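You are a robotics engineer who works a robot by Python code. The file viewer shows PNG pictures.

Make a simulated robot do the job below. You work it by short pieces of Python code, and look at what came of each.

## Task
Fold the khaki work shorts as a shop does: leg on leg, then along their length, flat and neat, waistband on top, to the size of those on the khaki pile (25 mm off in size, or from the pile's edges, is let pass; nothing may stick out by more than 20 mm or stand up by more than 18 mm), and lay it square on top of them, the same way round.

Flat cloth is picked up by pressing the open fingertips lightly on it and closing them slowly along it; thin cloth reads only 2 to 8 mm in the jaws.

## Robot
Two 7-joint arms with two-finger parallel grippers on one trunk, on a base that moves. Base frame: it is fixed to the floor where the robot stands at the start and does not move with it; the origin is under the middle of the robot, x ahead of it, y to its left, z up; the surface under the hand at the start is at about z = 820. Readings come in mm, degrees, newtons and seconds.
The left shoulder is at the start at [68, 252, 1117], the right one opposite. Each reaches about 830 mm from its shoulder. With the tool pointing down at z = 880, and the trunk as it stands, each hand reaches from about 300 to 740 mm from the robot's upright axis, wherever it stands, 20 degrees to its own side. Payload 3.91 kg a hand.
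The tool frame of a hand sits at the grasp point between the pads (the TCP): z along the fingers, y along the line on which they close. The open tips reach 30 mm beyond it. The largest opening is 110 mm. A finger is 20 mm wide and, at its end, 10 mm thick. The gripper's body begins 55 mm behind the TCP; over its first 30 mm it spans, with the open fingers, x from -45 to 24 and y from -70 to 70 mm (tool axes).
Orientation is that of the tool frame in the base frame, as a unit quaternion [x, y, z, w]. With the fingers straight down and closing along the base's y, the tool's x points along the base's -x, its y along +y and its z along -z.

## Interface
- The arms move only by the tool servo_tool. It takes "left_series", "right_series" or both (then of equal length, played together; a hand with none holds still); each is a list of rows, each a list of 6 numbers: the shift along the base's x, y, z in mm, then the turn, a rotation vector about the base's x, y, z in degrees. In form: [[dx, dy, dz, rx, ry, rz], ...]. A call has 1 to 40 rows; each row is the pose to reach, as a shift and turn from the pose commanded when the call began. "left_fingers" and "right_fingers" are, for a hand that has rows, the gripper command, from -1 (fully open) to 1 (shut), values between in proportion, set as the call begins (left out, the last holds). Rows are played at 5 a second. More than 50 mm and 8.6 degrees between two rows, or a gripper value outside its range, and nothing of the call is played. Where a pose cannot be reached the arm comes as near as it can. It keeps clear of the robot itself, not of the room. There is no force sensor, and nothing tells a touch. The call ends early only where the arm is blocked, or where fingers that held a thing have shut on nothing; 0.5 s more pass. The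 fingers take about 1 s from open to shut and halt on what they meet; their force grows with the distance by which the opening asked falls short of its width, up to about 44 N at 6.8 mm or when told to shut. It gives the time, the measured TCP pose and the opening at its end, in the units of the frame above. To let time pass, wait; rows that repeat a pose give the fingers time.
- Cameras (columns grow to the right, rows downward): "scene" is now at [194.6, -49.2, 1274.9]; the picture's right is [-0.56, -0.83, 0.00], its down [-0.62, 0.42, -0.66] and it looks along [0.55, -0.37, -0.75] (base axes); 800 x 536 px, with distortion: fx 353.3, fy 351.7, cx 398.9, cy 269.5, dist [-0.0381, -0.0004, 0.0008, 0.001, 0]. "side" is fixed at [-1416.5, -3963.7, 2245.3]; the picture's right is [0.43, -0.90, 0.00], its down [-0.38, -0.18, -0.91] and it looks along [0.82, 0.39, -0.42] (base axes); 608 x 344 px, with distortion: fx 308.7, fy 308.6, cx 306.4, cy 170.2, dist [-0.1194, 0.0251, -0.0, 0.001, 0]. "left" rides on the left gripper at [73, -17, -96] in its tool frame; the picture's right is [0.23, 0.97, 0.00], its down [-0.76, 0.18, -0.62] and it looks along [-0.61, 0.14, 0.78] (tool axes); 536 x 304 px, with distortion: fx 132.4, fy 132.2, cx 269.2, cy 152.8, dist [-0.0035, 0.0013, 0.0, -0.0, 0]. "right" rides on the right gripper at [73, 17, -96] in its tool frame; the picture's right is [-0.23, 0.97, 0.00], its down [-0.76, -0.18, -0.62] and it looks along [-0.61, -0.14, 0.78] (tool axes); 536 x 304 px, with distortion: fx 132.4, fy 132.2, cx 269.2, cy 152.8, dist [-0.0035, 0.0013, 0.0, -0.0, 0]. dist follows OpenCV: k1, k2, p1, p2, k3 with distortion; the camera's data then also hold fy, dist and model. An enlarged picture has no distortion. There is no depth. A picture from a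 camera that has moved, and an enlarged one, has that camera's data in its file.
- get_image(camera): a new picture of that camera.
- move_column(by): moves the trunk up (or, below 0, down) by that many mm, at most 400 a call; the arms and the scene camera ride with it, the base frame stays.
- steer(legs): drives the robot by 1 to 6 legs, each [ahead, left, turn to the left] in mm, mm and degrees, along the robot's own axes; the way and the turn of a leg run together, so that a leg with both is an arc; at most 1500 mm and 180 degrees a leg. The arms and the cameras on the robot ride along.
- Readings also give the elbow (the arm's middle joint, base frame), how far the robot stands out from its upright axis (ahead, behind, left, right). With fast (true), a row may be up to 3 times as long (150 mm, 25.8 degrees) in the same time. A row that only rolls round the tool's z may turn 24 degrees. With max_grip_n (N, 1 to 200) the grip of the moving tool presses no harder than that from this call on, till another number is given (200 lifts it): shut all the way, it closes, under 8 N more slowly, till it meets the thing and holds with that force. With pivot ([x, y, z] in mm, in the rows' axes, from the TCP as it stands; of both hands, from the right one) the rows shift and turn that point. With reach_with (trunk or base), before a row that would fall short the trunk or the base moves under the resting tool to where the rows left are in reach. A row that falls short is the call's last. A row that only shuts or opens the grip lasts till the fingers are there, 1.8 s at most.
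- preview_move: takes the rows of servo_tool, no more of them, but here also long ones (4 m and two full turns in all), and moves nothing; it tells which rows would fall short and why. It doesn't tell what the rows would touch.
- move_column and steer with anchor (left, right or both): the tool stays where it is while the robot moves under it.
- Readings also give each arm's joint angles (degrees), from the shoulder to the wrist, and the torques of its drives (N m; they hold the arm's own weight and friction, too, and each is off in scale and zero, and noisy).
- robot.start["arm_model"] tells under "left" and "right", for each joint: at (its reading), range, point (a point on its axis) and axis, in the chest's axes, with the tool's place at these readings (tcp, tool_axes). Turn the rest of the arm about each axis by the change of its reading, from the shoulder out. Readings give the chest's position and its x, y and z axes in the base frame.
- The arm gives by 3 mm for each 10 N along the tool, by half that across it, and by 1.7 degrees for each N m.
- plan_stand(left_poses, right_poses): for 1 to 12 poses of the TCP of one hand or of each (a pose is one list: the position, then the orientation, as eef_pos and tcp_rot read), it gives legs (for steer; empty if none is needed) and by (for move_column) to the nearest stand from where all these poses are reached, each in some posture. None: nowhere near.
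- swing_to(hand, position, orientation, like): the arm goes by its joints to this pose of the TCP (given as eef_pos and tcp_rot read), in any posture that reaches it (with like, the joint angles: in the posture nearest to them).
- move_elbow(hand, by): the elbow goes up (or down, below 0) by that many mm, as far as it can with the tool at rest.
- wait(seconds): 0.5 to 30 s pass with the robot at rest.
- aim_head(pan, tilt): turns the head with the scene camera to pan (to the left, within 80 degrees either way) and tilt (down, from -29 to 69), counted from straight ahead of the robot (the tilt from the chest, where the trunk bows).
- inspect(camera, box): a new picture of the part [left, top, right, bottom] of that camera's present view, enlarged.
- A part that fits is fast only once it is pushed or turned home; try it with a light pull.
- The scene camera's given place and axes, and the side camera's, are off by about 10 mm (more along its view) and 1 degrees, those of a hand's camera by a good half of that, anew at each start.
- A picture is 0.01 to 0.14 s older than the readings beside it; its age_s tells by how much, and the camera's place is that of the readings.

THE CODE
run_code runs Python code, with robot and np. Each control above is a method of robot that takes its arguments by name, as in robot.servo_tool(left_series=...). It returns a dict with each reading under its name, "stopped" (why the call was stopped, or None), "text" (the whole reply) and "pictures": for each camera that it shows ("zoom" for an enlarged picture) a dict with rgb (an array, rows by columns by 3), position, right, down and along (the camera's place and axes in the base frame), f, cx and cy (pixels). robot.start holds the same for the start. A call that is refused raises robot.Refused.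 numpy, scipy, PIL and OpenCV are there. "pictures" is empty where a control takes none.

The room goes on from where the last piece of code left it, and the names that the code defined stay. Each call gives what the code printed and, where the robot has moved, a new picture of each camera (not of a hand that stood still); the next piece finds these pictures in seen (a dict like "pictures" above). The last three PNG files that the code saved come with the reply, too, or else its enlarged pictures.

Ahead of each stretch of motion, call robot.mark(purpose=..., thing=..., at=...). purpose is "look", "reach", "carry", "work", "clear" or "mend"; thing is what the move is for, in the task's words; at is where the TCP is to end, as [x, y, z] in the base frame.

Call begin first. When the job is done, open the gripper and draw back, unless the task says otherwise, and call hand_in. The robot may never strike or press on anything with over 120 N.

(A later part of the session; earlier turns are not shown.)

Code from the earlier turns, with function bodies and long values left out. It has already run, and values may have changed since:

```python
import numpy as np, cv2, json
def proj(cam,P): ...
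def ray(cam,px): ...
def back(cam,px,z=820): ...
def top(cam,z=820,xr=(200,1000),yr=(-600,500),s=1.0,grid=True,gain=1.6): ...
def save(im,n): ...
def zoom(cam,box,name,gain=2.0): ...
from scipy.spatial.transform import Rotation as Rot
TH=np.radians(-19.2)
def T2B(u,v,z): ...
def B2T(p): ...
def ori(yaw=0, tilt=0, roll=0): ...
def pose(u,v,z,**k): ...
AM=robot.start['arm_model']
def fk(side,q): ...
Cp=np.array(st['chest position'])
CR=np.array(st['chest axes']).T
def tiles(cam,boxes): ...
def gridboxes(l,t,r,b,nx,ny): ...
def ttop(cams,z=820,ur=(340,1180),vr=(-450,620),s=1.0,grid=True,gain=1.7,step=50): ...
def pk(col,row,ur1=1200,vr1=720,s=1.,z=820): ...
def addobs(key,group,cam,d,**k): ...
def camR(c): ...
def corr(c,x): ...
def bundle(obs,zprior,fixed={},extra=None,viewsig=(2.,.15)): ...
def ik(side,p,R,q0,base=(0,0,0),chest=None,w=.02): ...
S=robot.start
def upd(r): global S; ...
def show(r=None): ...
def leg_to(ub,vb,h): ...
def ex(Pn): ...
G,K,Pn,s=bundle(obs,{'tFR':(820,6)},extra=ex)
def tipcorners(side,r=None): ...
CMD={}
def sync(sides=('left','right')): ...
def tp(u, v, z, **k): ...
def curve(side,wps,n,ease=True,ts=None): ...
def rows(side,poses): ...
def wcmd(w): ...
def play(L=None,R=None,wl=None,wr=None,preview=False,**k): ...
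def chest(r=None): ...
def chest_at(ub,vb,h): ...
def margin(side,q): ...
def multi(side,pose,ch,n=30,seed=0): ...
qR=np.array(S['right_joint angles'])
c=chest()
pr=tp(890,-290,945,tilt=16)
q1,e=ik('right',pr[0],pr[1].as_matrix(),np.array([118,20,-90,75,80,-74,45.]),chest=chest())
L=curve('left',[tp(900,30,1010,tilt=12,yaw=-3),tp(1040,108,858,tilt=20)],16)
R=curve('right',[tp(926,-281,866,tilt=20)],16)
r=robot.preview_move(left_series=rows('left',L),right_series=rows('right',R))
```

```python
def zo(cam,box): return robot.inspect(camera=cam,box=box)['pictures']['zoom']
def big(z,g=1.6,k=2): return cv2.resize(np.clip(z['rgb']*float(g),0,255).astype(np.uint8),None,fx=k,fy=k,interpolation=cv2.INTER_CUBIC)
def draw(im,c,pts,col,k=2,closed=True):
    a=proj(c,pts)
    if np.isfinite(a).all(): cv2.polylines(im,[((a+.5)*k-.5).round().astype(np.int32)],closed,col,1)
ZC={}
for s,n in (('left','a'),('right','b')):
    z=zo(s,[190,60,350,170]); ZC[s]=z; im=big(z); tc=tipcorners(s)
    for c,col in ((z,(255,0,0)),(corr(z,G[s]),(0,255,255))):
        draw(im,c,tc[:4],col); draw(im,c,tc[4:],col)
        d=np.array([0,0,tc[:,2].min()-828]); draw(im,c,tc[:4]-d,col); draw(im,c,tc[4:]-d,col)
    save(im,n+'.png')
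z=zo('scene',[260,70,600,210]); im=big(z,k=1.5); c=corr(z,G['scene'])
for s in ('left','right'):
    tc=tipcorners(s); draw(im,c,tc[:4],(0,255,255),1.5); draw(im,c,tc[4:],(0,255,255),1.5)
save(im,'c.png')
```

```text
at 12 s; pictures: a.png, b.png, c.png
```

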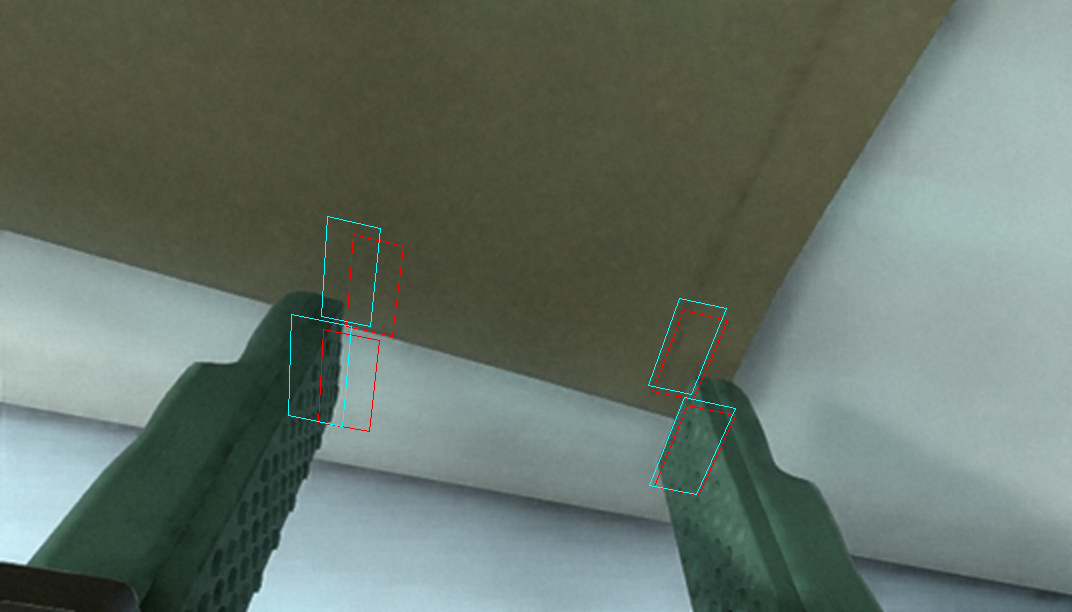

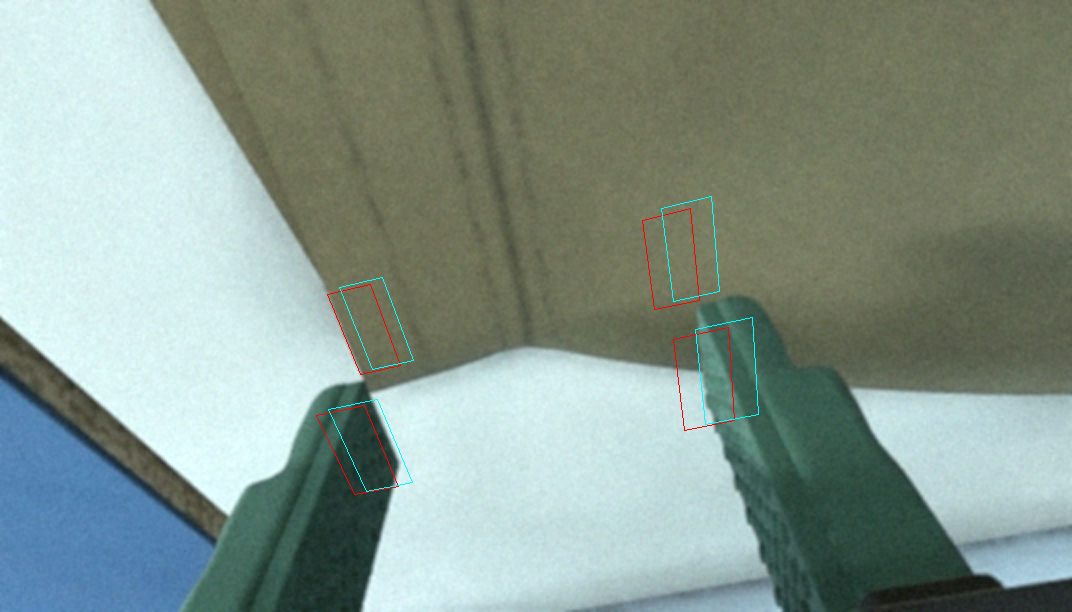

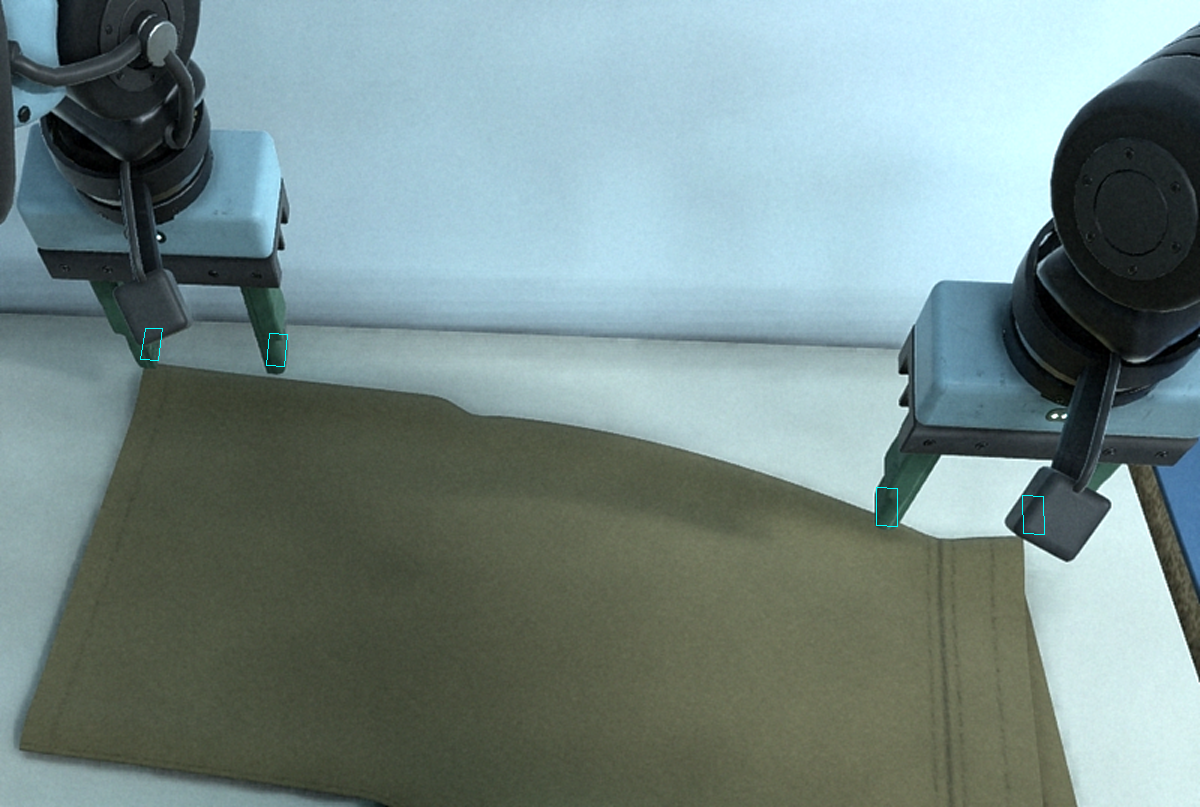

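```python
def jac(side,r=None):
    r=r or S; q=np.array(r[side+'_joint angles'],float); c=chest(r); J=np.zeros((3,7)); p0=fk(side,q)[0]
    for i in range(7):
        d=q.copy(); d[i]+=.01; J[:,i]=c[1]@(fk(side,d)[0]-p0)/np.radians(.01)/1000
    return J
def force(side,r0,r1=None):
    r1=r1 or S; dt=np.array(r1[side+'_joint torques'])-np.array(r0[side+'_joint torques'])
    return -np.linalg.lstsq(jac(side,r1).T,dt,rcond=None)[0]
def brief(r0=None):
    o=[]
    for s in ('left','right'):
        e=B2T(np.array(S[s+'_eef_pos'])-CMD[s][0]); R=CMD[s][1].as_matrix()
        o.append(f"{s[0]} tipz {CMD[s][0][2]+30*R[2,2]:.1f} err {e.round(1)} w {S[s+'_width']} tau {S[s+'_joint torques'][:4]}"+(f" F {B2T(force(s,r0)).round(1)}" if r0 else ''))
    print(' | '.join(o),'chest z',S['chest position'][2])
gl=(1038,108); gr=(926,-277)
play(curve('left',[tp(*gl,835,tilt=20)],4),curve('right',[tp(*gr,835,tilt=20)],4)); brief(); ref=S
for z in (831,828):
    play([tp(*gl,z,tilt=20)],[tp(*gr,z,tilt=20)]); brief(ref)
for s,n in (('left','a'),('right','b')): save(big(zo(s,[190,60,350,170])),n+'.png')
```

```text
l tipz 835.0 err [ 0.4 -0.3  0.2] w 59.9 tau [23.23, 1.68, 5.48, -0.4] | r tipz 835.0 err [ 0.  -0.1  0. ] w 60.2 tau [29.97, -0.21, 10.84, -0.2] chest z 1126.0
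l tipz 831.0 err [ 0.2 -0.2  0.9] w 59.9 tau [21.98, 1.73, 5.06, 0.07] F [ 1.8 -0.1  1.2] | r tipz 831.0 err [-0.4 -0.1 -0.2] w 60.2 tau [30.21, -0.05, 10.91, 0.22] F [ 1.1  0.1 -0.8] chest z 1126.0
l tipz 828.0 err [ 0.2 -0.   3.5] w 59.9 tau [18.64, 1.51, 4.12, 0.17] F [1.1 0.3 6.3] | r tipz 828.0 err [-0.7 -0.2  0.5] w 60.2 tau [29.41, 0.06, 10.06, 0.38] F [2.7 0.5 0.1] chest z 1126.2
at 14 s; pictures: scene, right, left, side, a.png, b.png
```

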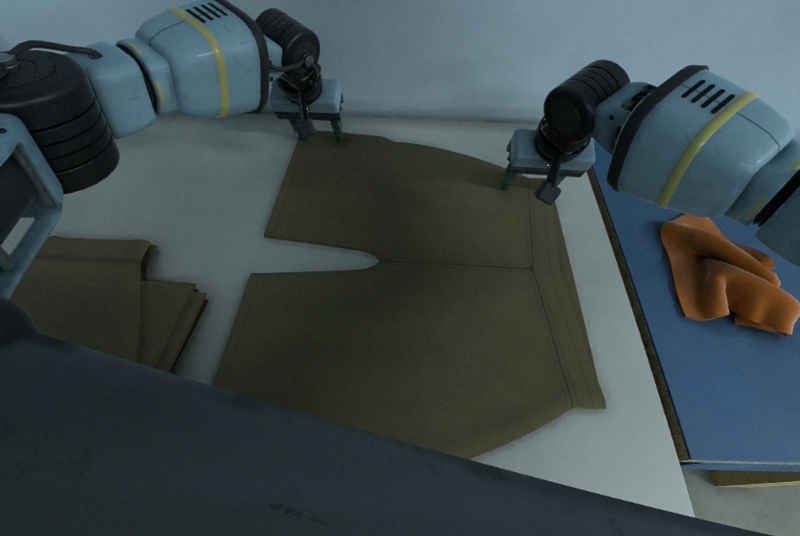

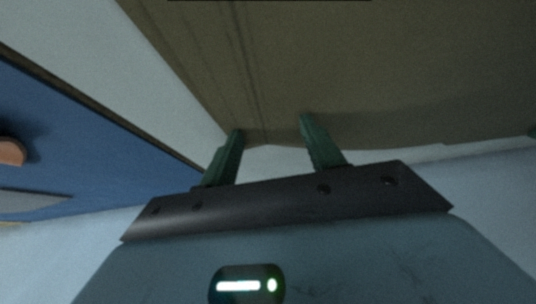

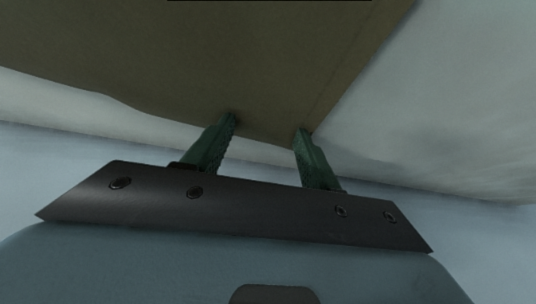

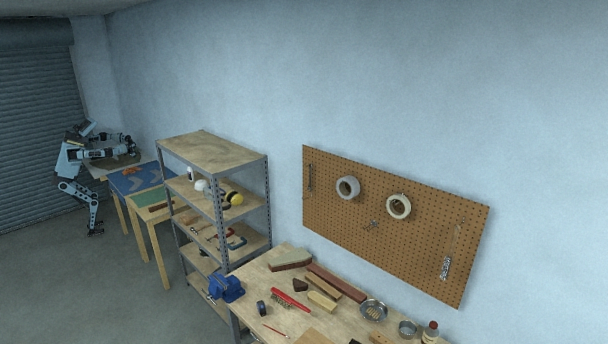

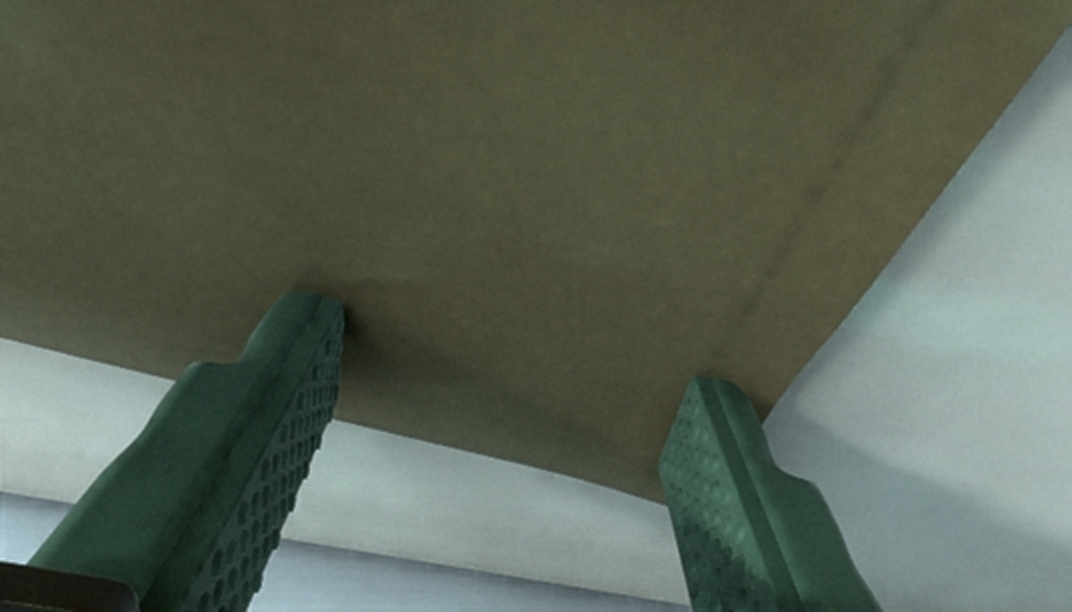

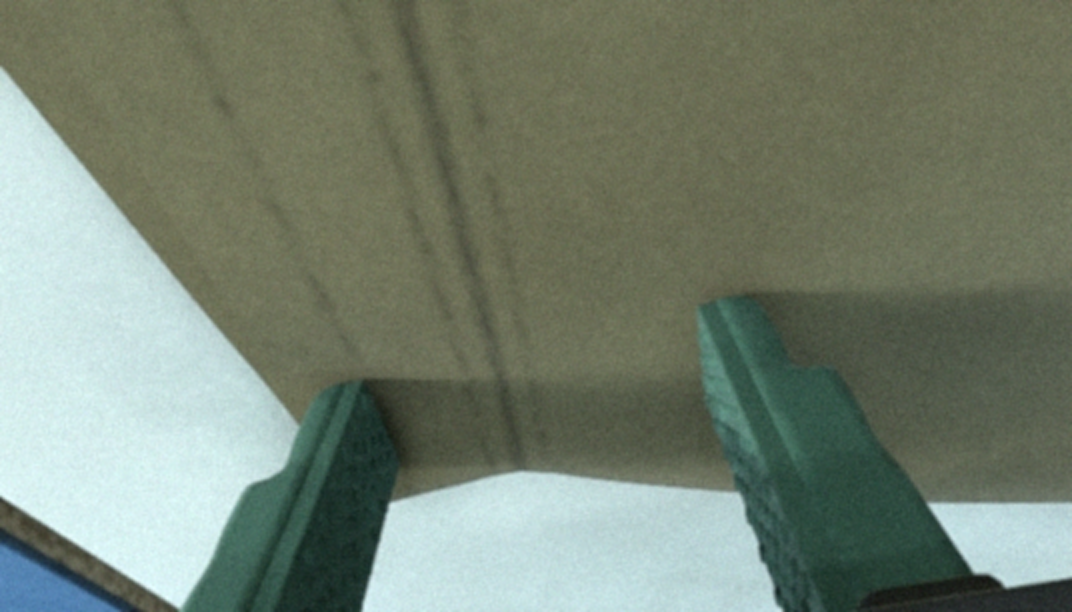

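```python
zl,zr=829,825.8
play([tp(*gl,zl,tilt=20)],[tp(*gr,zr,tilt=20)]); brief(ref)
for w in (46,32,18):
    d=(60-w)/2
    play([tp(gl[0],gl[1]-d,zl,tilt=20)],[tp(gr[0],gr[1]+d,zr,tilt=20)],wl=w,wr=w); brief(ref)
for s,n in (('left','a'),('right','b')): save(big(zo(s,[190,60,350,170])),n+'.png')
```

```text
l tipz 829.0 err [ 0.2 -0.   2.6] w 59.9 tau [18.88, 1.07, 4.45, 0.33] F [1.3 0.9 5.9] | r tipz 825.8 err [-0.5 -0.   2.2] w 60.2 tau [26.84, 0.17, 9.26, 0.62] F [2.4 0.2 4. ] chest z 1126.2
l tipz 829.0 err [-0.4  0.2  2.6] w 44.3 tau [19.3, 1.15, 4.59, -0.55] F [-1.7  0.8  6.4] | r tipz 825.8 err [-0.6 -0.4  1.9] w 46.4 tau [26.59, 0.2, 9.67, 0.16] F [ 0.5 -0.   4.9] chest z 1126.2
l tipz 829.0 err [-0.4 -0.1  2.8] w 31.6 tau [19.37, 1.3, 4.58, 0.17] F [0.7 0.7 5.4] | r tipz 825.8 err [-0.5  0.1  2.1] w 29.7 tau [27.27, 0.11, 9.54, 0.61] F [2.5 0.2 3.3] chest z 1126.2
l tipz 829.0 err [-0.2 -0.1  2.8] w 18.1 tau [19.78, 1.55, 4.47, 0.1] F [1.  0.2 4.7] | r tipz 825.8 err [-0.6  0.   1.9] w 16.2 tau [27.02, -0.16, 9.49, 0.86] F [ 2.8 -0.2  3.5] chest z 1126.2
at 17 s; pictures: scene, right, left, side, a.png, b.png
```

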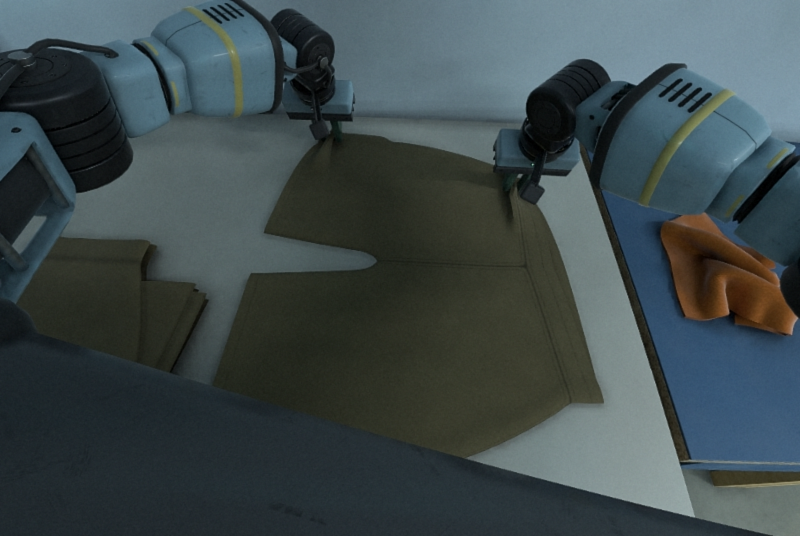

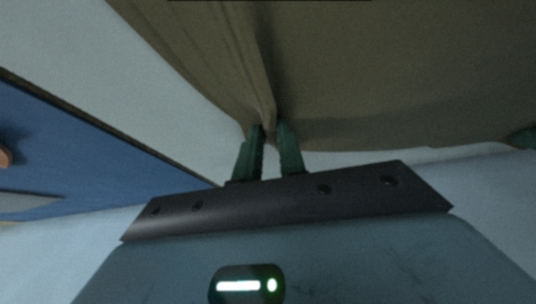

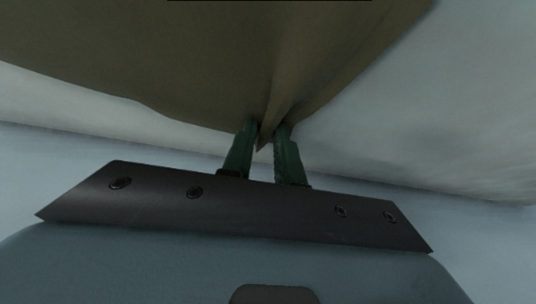

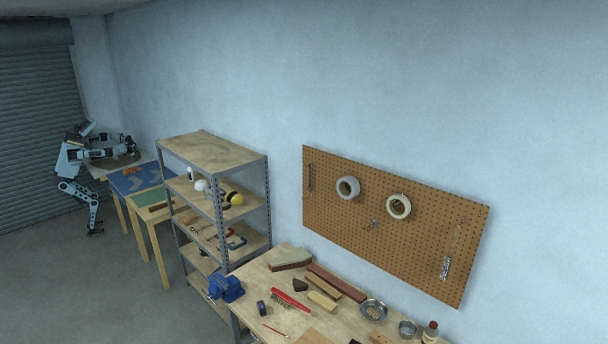

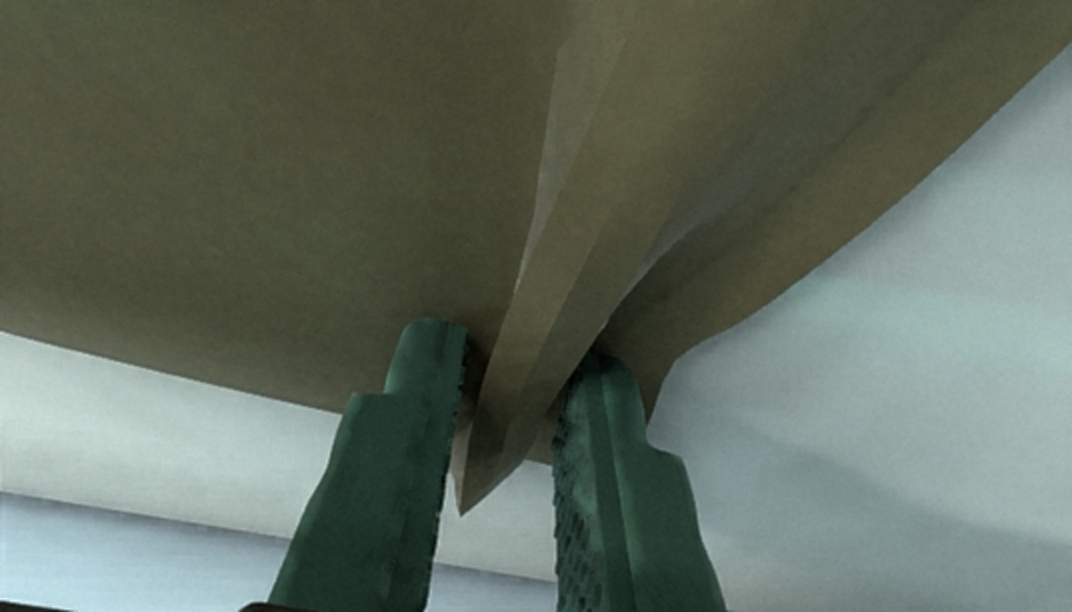

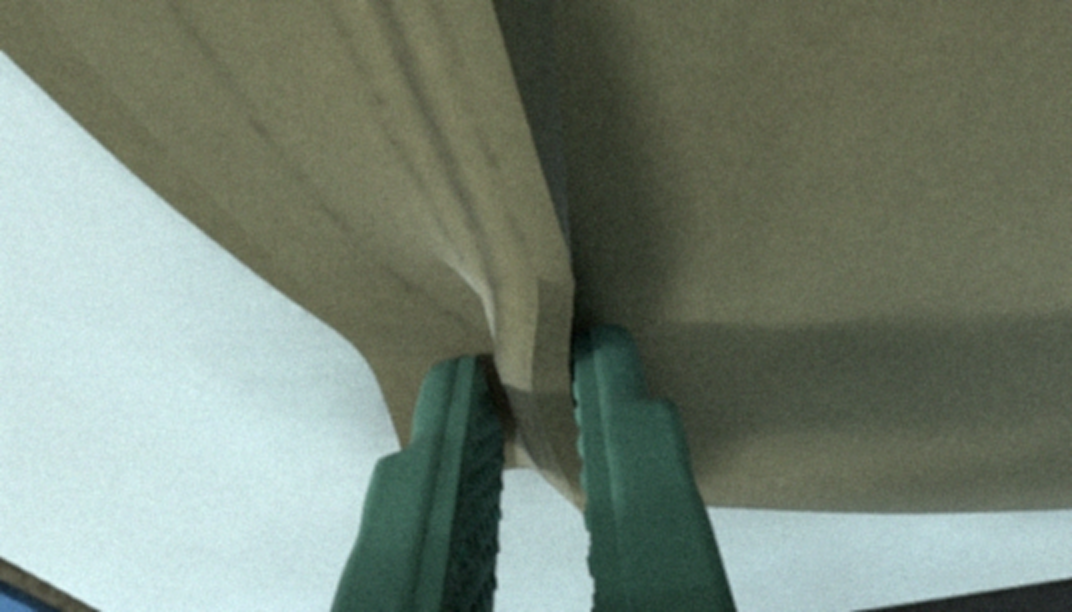

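```python
d=26
play([tp(gl[0],gl[1]-d,zl,tilt=20)]*2,[tp(gr[0],gr[1]+d,zr,tilt=20)]*2,wl=0,wr=0); brief(ref); show()
for s,n in (('left','a'),('right','b')): save(big(zo(s,[190,60,350,170])),n+'.png')
def scan(boxes=None):
    boxes=boxes or gridboxes(0,60,800,536,4,3)
    return [corr(c,G['scene']) for c in [robot.get_image(camera='scene')['pictures']['scene']]+tiles('scene',boxes)]
H=scan(); save(ttop(H,z=826,ur=(340,1200),vr=(-450,720)),'c.png')
```

```text
l tipz 829.0 err [-0.9 -0.9  3.7] w 4.9 tau [18.73, 1.85, 4.0, -0.44] F [-0.2 -0.3  6.7] | r tipz 825.8 err [-0.4  0.6  2.3] w 3.8 tau [27.95, -0.18, 9.31, 0.14] F [ 0.6 -0.   3.3] chest z 1126.2
t 18.6 stopped None base [255.5 -76.3] -10.3 chest [ 304.3  -81.9 1126.2] bow 28.5
left tcp [1026.8   81.1  860.9] tip [1037.3   81.1  832.8] zax [ 0.35 -0.   -0.94] yax [ 0.  1. -0.] w 4.9 q [ 115.   26. -100.   50.  -97.   63. -142.] tau [18.73, 1.85, 4.0, -0.44, 0.14, 0.35, 0.0]
right tcp [ 915.4 -250.4  856.3] tip [ 925.6 -250.6  828.1] zax [ 0.34 -0.01 -0.94] yax [ 0.01  1.   -0.  ] w 3.8 q [111.  10. -92.  60.  72. -68.  43.] tau [27.95, -0.18, 9.31, 0.14, -0.16, 0.32, 0.0]
at 19 s; pictures: scene, right, left, side, a.png, b.png, c.png
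```

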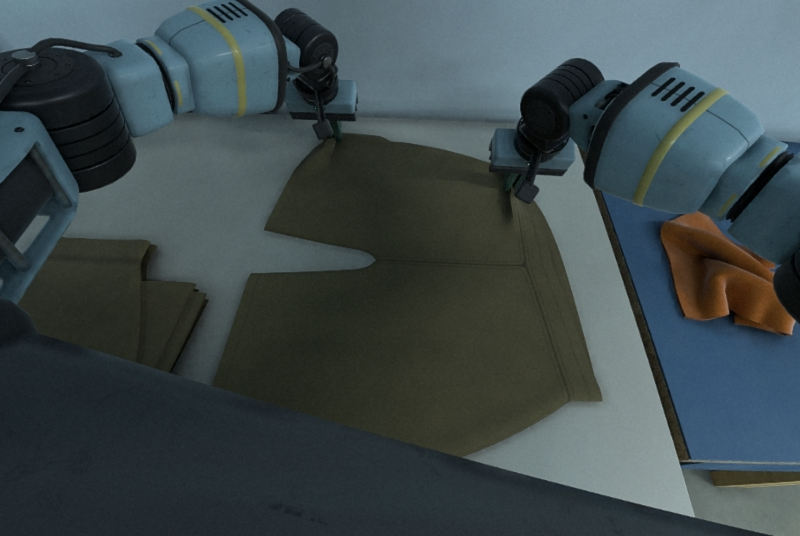

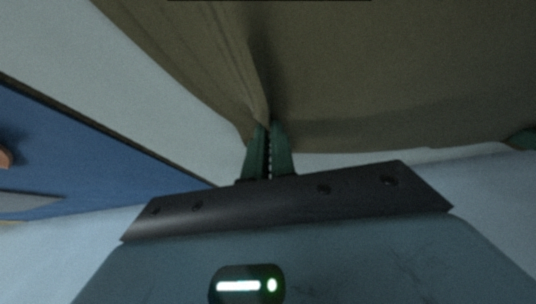

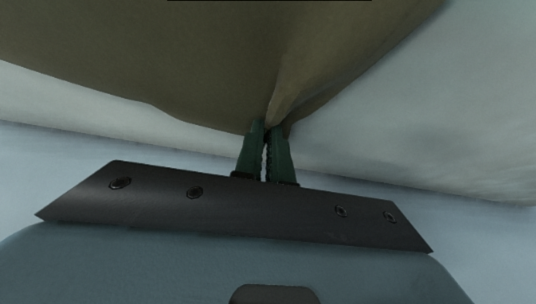

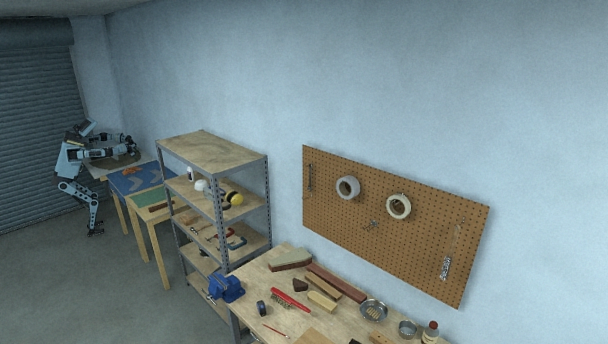

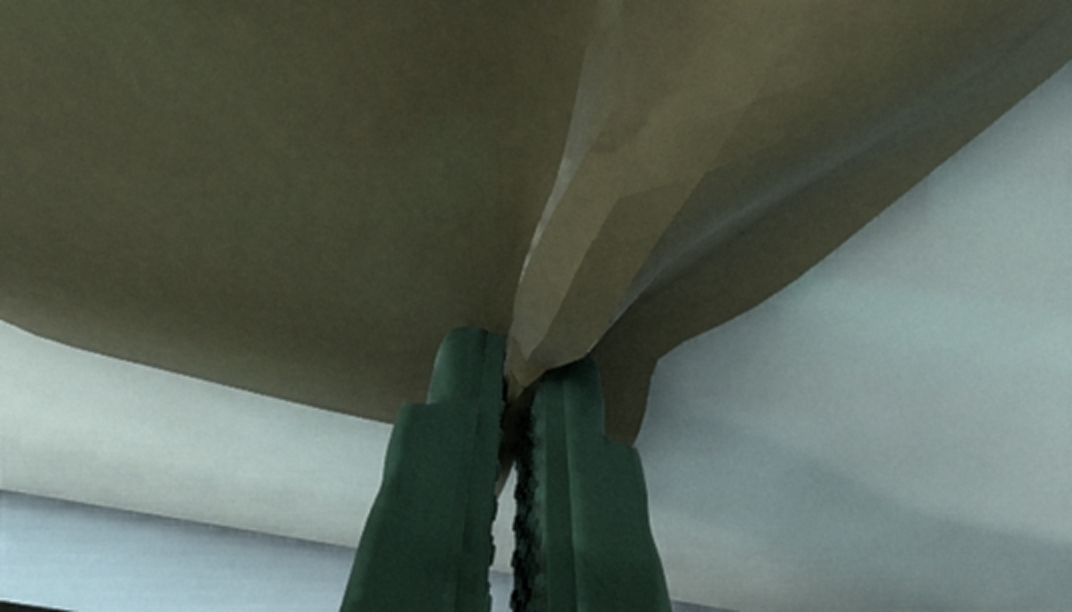

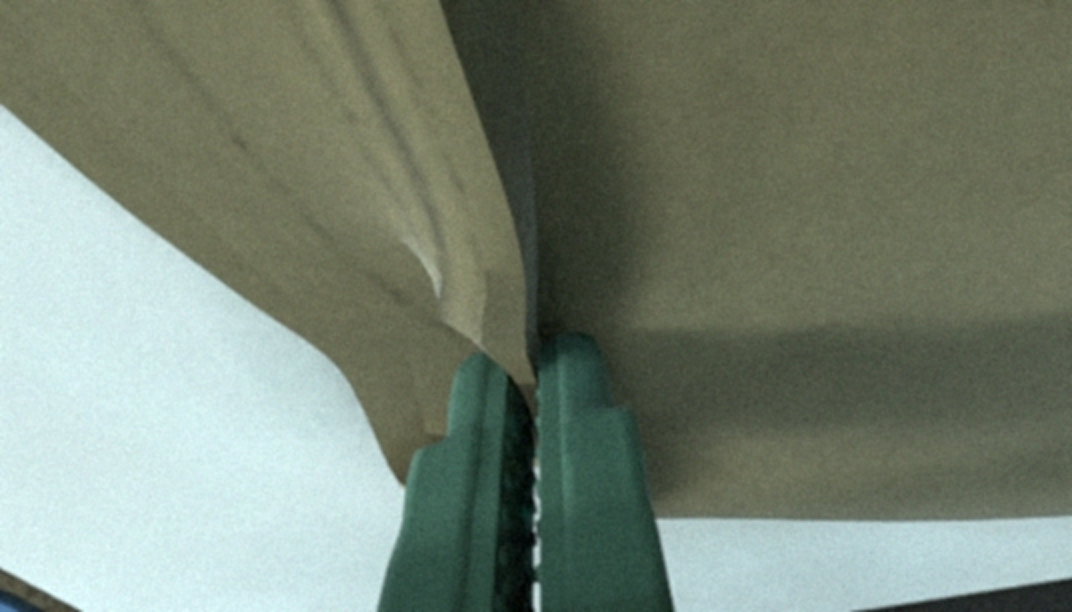

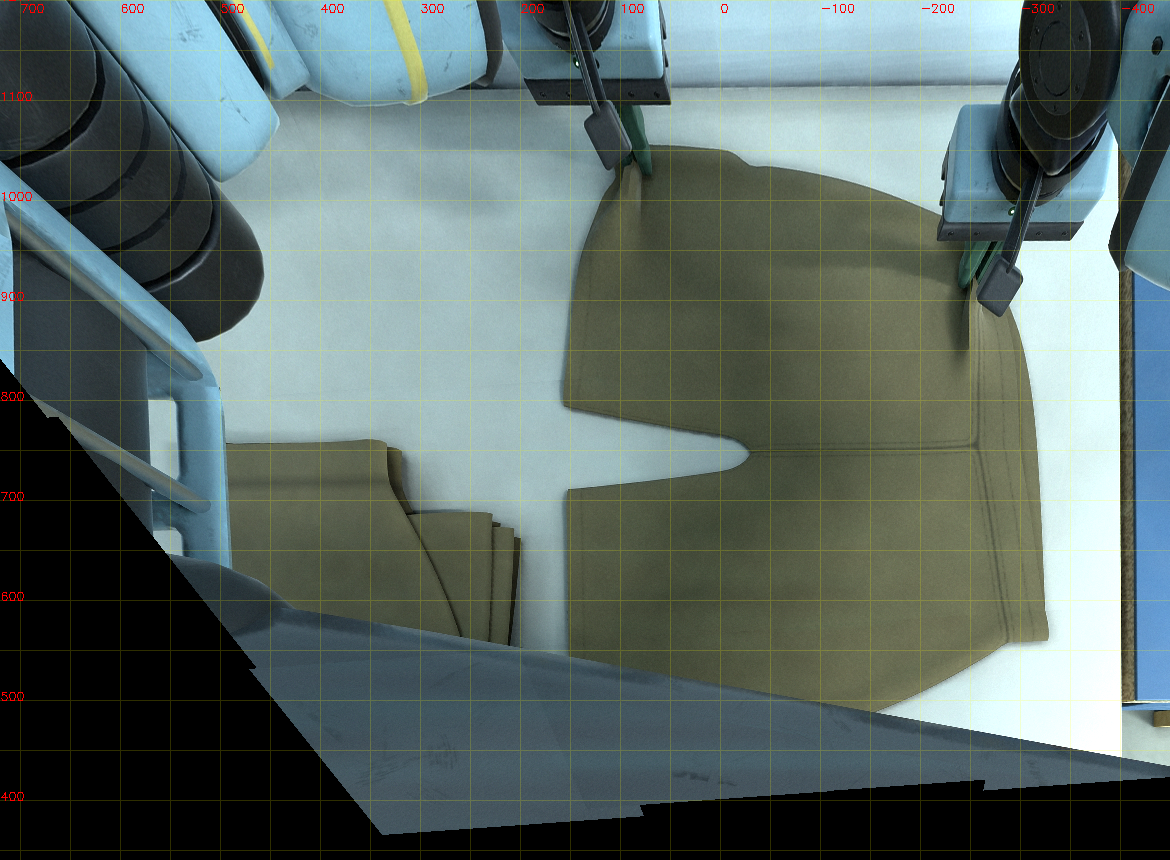

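```python
robot.mark(purpose='work',thing='khaki work shorts: fold the far leg onto the near leg',at=list(map(float,tp(460,82,850,tilt=45)[0])))
L=curve('left',[tp(1028,81,870,tilt=23),tp(985,80,960,tilt=30),tp(900,80,1040,tilt=40)],11)
R=curve('right',[tp(918,-250,853,tilt=23),tp(890,-249,905,tilt=30),tp(836,-248,950,tilt=40)],11)
r=robot.preview_move(left_series=rows('left',L),right_series=rows('right',R)); print(r['text'])
if r['text'].startswith('every'):
    play(L,R); show()
for s,n in (('left','a'),('right','b')): save(big(zo(s,[150,20,390,190])),n+'.png')
save(big(zo('side',[50,110,170,200]),1.4),'c.png')
```

```text
every row is in reach
t 21.3 stopped None base [255.4 -76.3] -10.3 chest [ 305.1  -81.9 1126.4] bow 28.5
left tcp [ 880.4   80.1 1063.1] tip [ 899.8   80.1 1040.2] zax [ 0.64 -0.   -0.76] yax [-0.    1.   -0.01] w 4.6 q [ 140.   51. -100.  112. -114.   78. -106.] tau [16.81, -1.74, 7.59, -1.35, -0.5, 0.1, 0.08]
right tcp [ 817.  -248.3  973.2] tip [ 836.3 -248.3  950.2] zax [ 0.64  0.   -0.77] yax [0.   1.   0.01] w 3.8 q [121.  29. -93. 108.  54. -74.  75.] tau [25.15, 0.02, 12.95, -0.65, -0.51, 0.18, -0.06]
at 23 s; pictures: scene, right, left, side, a.png, b.png, c.png
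```

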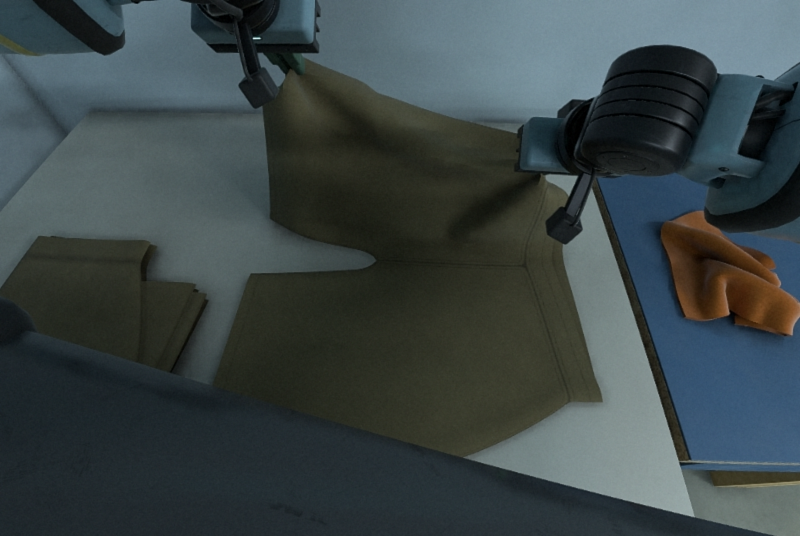

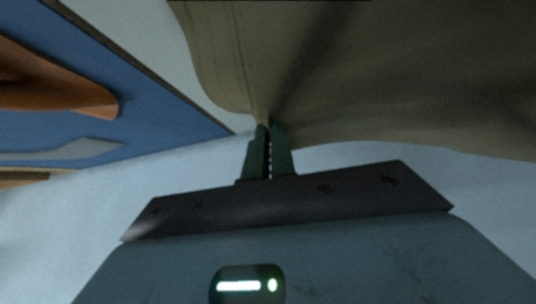

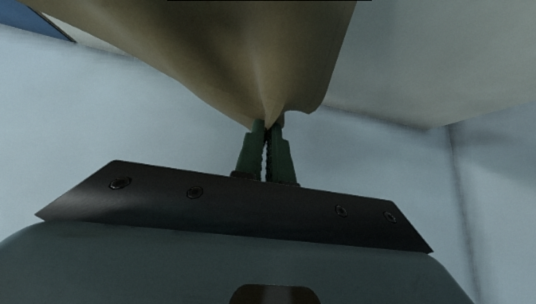

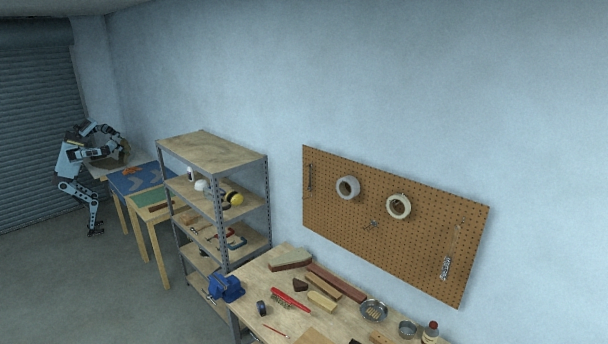

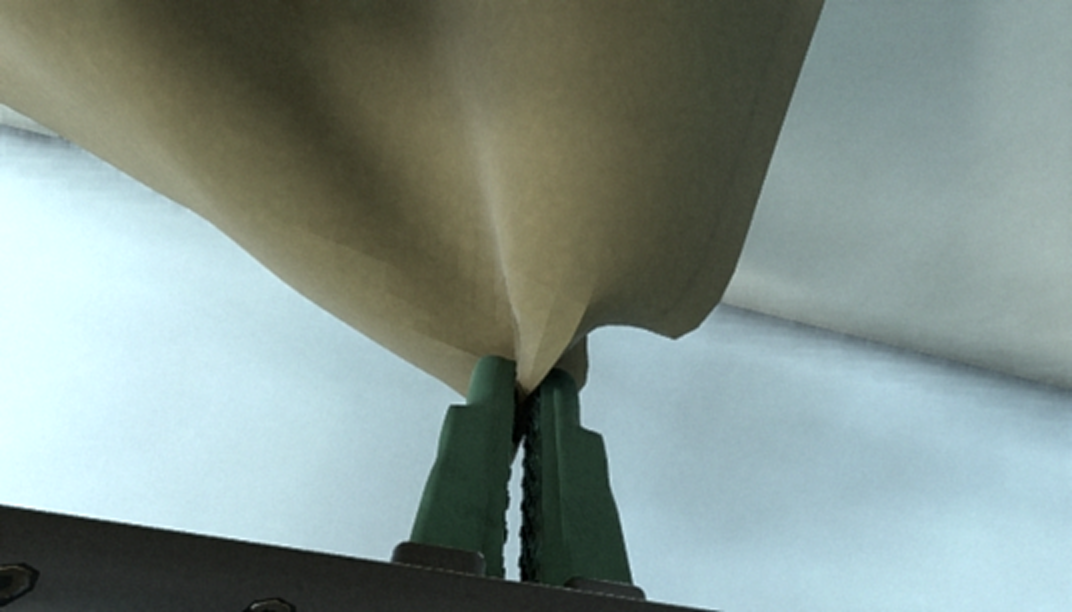

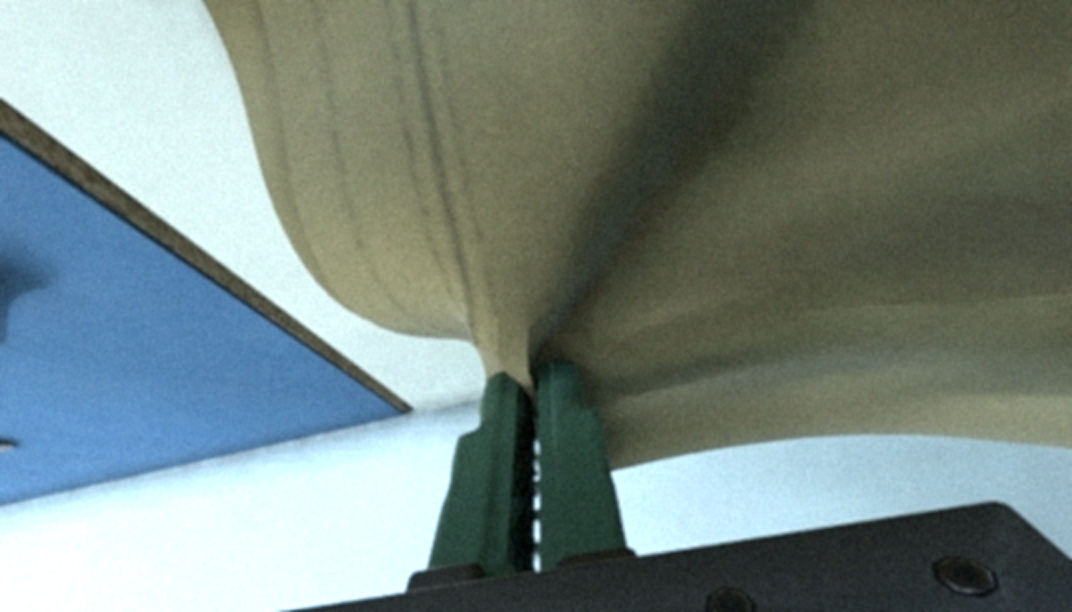

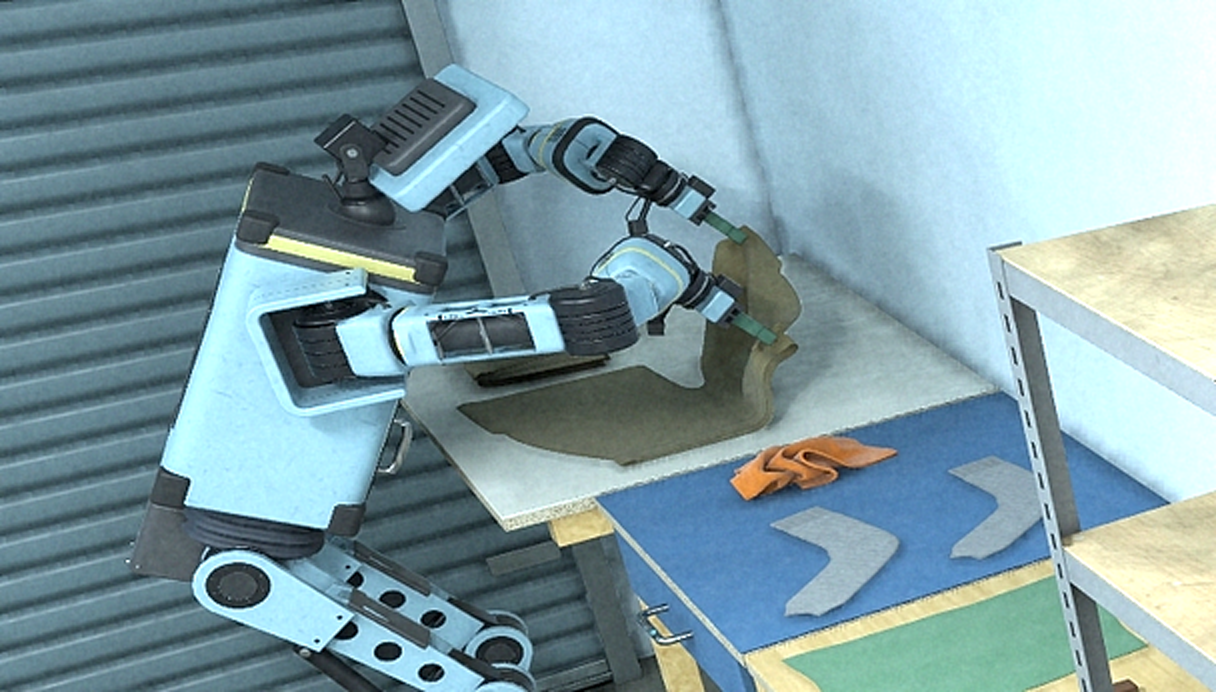

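```python
def basepose(r=None):
    r=r or S; x,y,h=r['robot x, y, heading']; b=B2T([x,y,0]); return b[0],b[1],h-np.degrees(TH)
def as_now(poses,base):
    # poses meant for a future stand, expressed for the present one (for previews)
    b0=basepose(); Rz=Rot.from_rotvec([0,0,np.radians(b0[2]-base[2])])
    return [(Rz.apply(p-T2B(base[0],base[1],0))+T2B(b0[0],b0[1],0),Rz*R) for p,R in poses]
def ride(pose,base):
    b0=basepose(); Rz=Rot.from_rotvec([0,0,np.radians(base[2]-b0[2])])
    return (Rz.apply(pose[0]-T2B(b0[0],b0[1],0))+T2B(base[0],base[1],0),Rz*pose[1])
def tip(pose): return B2T(pose[0]+30*pose[1].as_matrix()[:,2])
def base_for(du,dv,turn):
    mid=(CMD['left'][0]+CMD['right'][0])/2; b0=basepose(); Rz=Rot.from_rotvec([0,0,np.radians(turn)])
    b=B2T(Rz.apply(T2B(b0[0],b0[1],0)-mid)+mid+T2B(du,dv,0)); return (b[0],b[1],b0[2]+turn)
for du,turn in ((-230,15),(-240,18),(-215,10)):
    b=base_for(du,0,turn); print(np.round(b),tip(ride(CMD['left'],b)).round(),tip(ride(CMD['right'],b)).round())
    for tilt in (45,35):
        L=curve('left',as_now([tp(520,81,960,tilt=tilt),tp(455,82,850,tilt=tilt)],b),10)
        R=curve('right',as_now([tp(605,-248,905,tilt=45),tp(570,-248,850,tilt=45)],b),10)
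        print(tilt,robot.preview_move(left_series=rows('left',L),right_series=rows('right',R))['text'])
```

```text
[  44. -230.    5.] [ 626.   88. 1040.] [ 649. -246.  950.]
45 left hand would fall short: row 8, 9, 10 (row 8: joint 4 at its end (1 is at the shoulder); short by 33.0 mm and 0.0 degrees; the last pose is in reach with the trunk moved by 50.0 mm; with reach_with the robot looks for a place from which the rows are in reach)
35 every row is in reach
[  42. -260.    8.] [ 607.   88. 1040.] [ 647. -244.  950.]
45 every row is in reach
35 every row is in reach
[  48. -179.   -0.] [ 656.   86. 1040.] [ 650. -248.  950.]
45 left hand would fall short: row 6, 7, 8, 9, 10 (row 6: joint 4 at its end (1 is at the shoulder); short by 20.0 mm and 1.0 degrees; the last pose is in reach with the trunk moved by 50.0 mm; with reach_with the robot looks for a place from which the rows are in reach)
35 left hand would fall short: row 7, 8, 9, 10 (row 7: joint 4 at its end (1 is at the shoulder); short by 11.0 mm and 0.0 degrees; the last pose is in reach with the trunk moved by 50.0 mm; with reach_with the robot looks for a place from which the rows are in reach)
at 23 s; pictures: scene, side
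```

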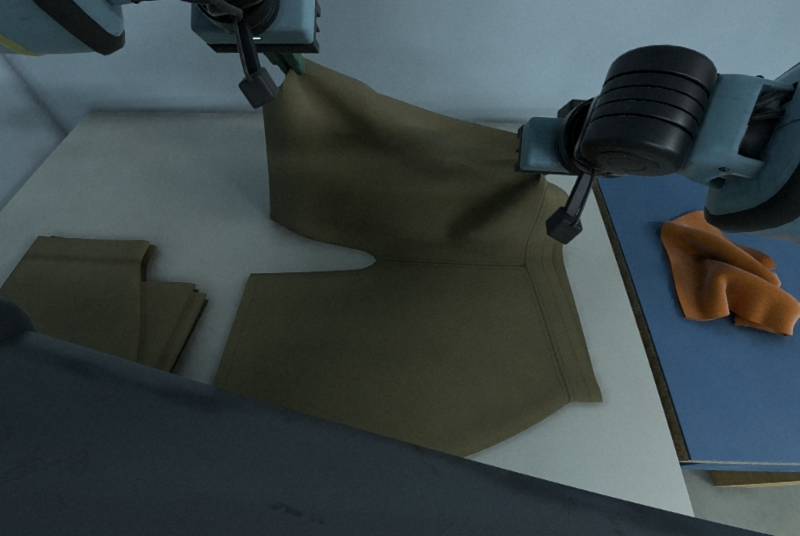

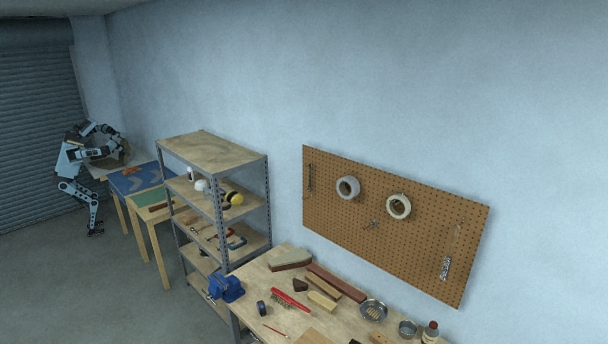

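```python
b=base_for(-238,-6,18); leg=leg_to(*b); print(b,leg)
upd(robot.steer(legs=[leg])); show(); sync()
for s,n in (('left','a'),('right','b')): save(big(zo(s,[130,0,410,190])),n+'.png')
save(big(zo('side',[50,110,170,200]),1.4),'c.png')
```

```text
(np.float64(44.08974549634553), np.float64(-266.06348637547563), np.float64(7.699999999999999)) [-207.8211404833038, -195.2620044489383, 18.0]
t 25.1 stopped None base [  47.5 -261.1] 8.2 chest [  96.  -255.4 1126.4] bow 28.5
left tcp [ 592.3   77.9 1062.5] tip [ 610.6   84.  1039.5] zax [ 0.61  0.2  -0.77] yax [-0.31  0.95  0.  ] w 4.6 q [ 140.   51. -100.  111. -114.   78. -106.] tau [16.44, -1.4, 8.1, -1.97, -0.47, -0.08, -0.01]
right tcp [ 633.6 -253.4  972.6] tip [ 651.9 -247.4  949.6] zax [ 0.61  0.2  -0.77] yax [-0.31  0.95  0.  ] w 3.8 q [121.  29. -93. 108.  53. -75.  75.] tau [25.05, 0.13, 13.38, -0.71, -0.41, 0.15, -0.07]
at 26 s; pictures: scene, right, left, side, a.png, b.png, c.png
```

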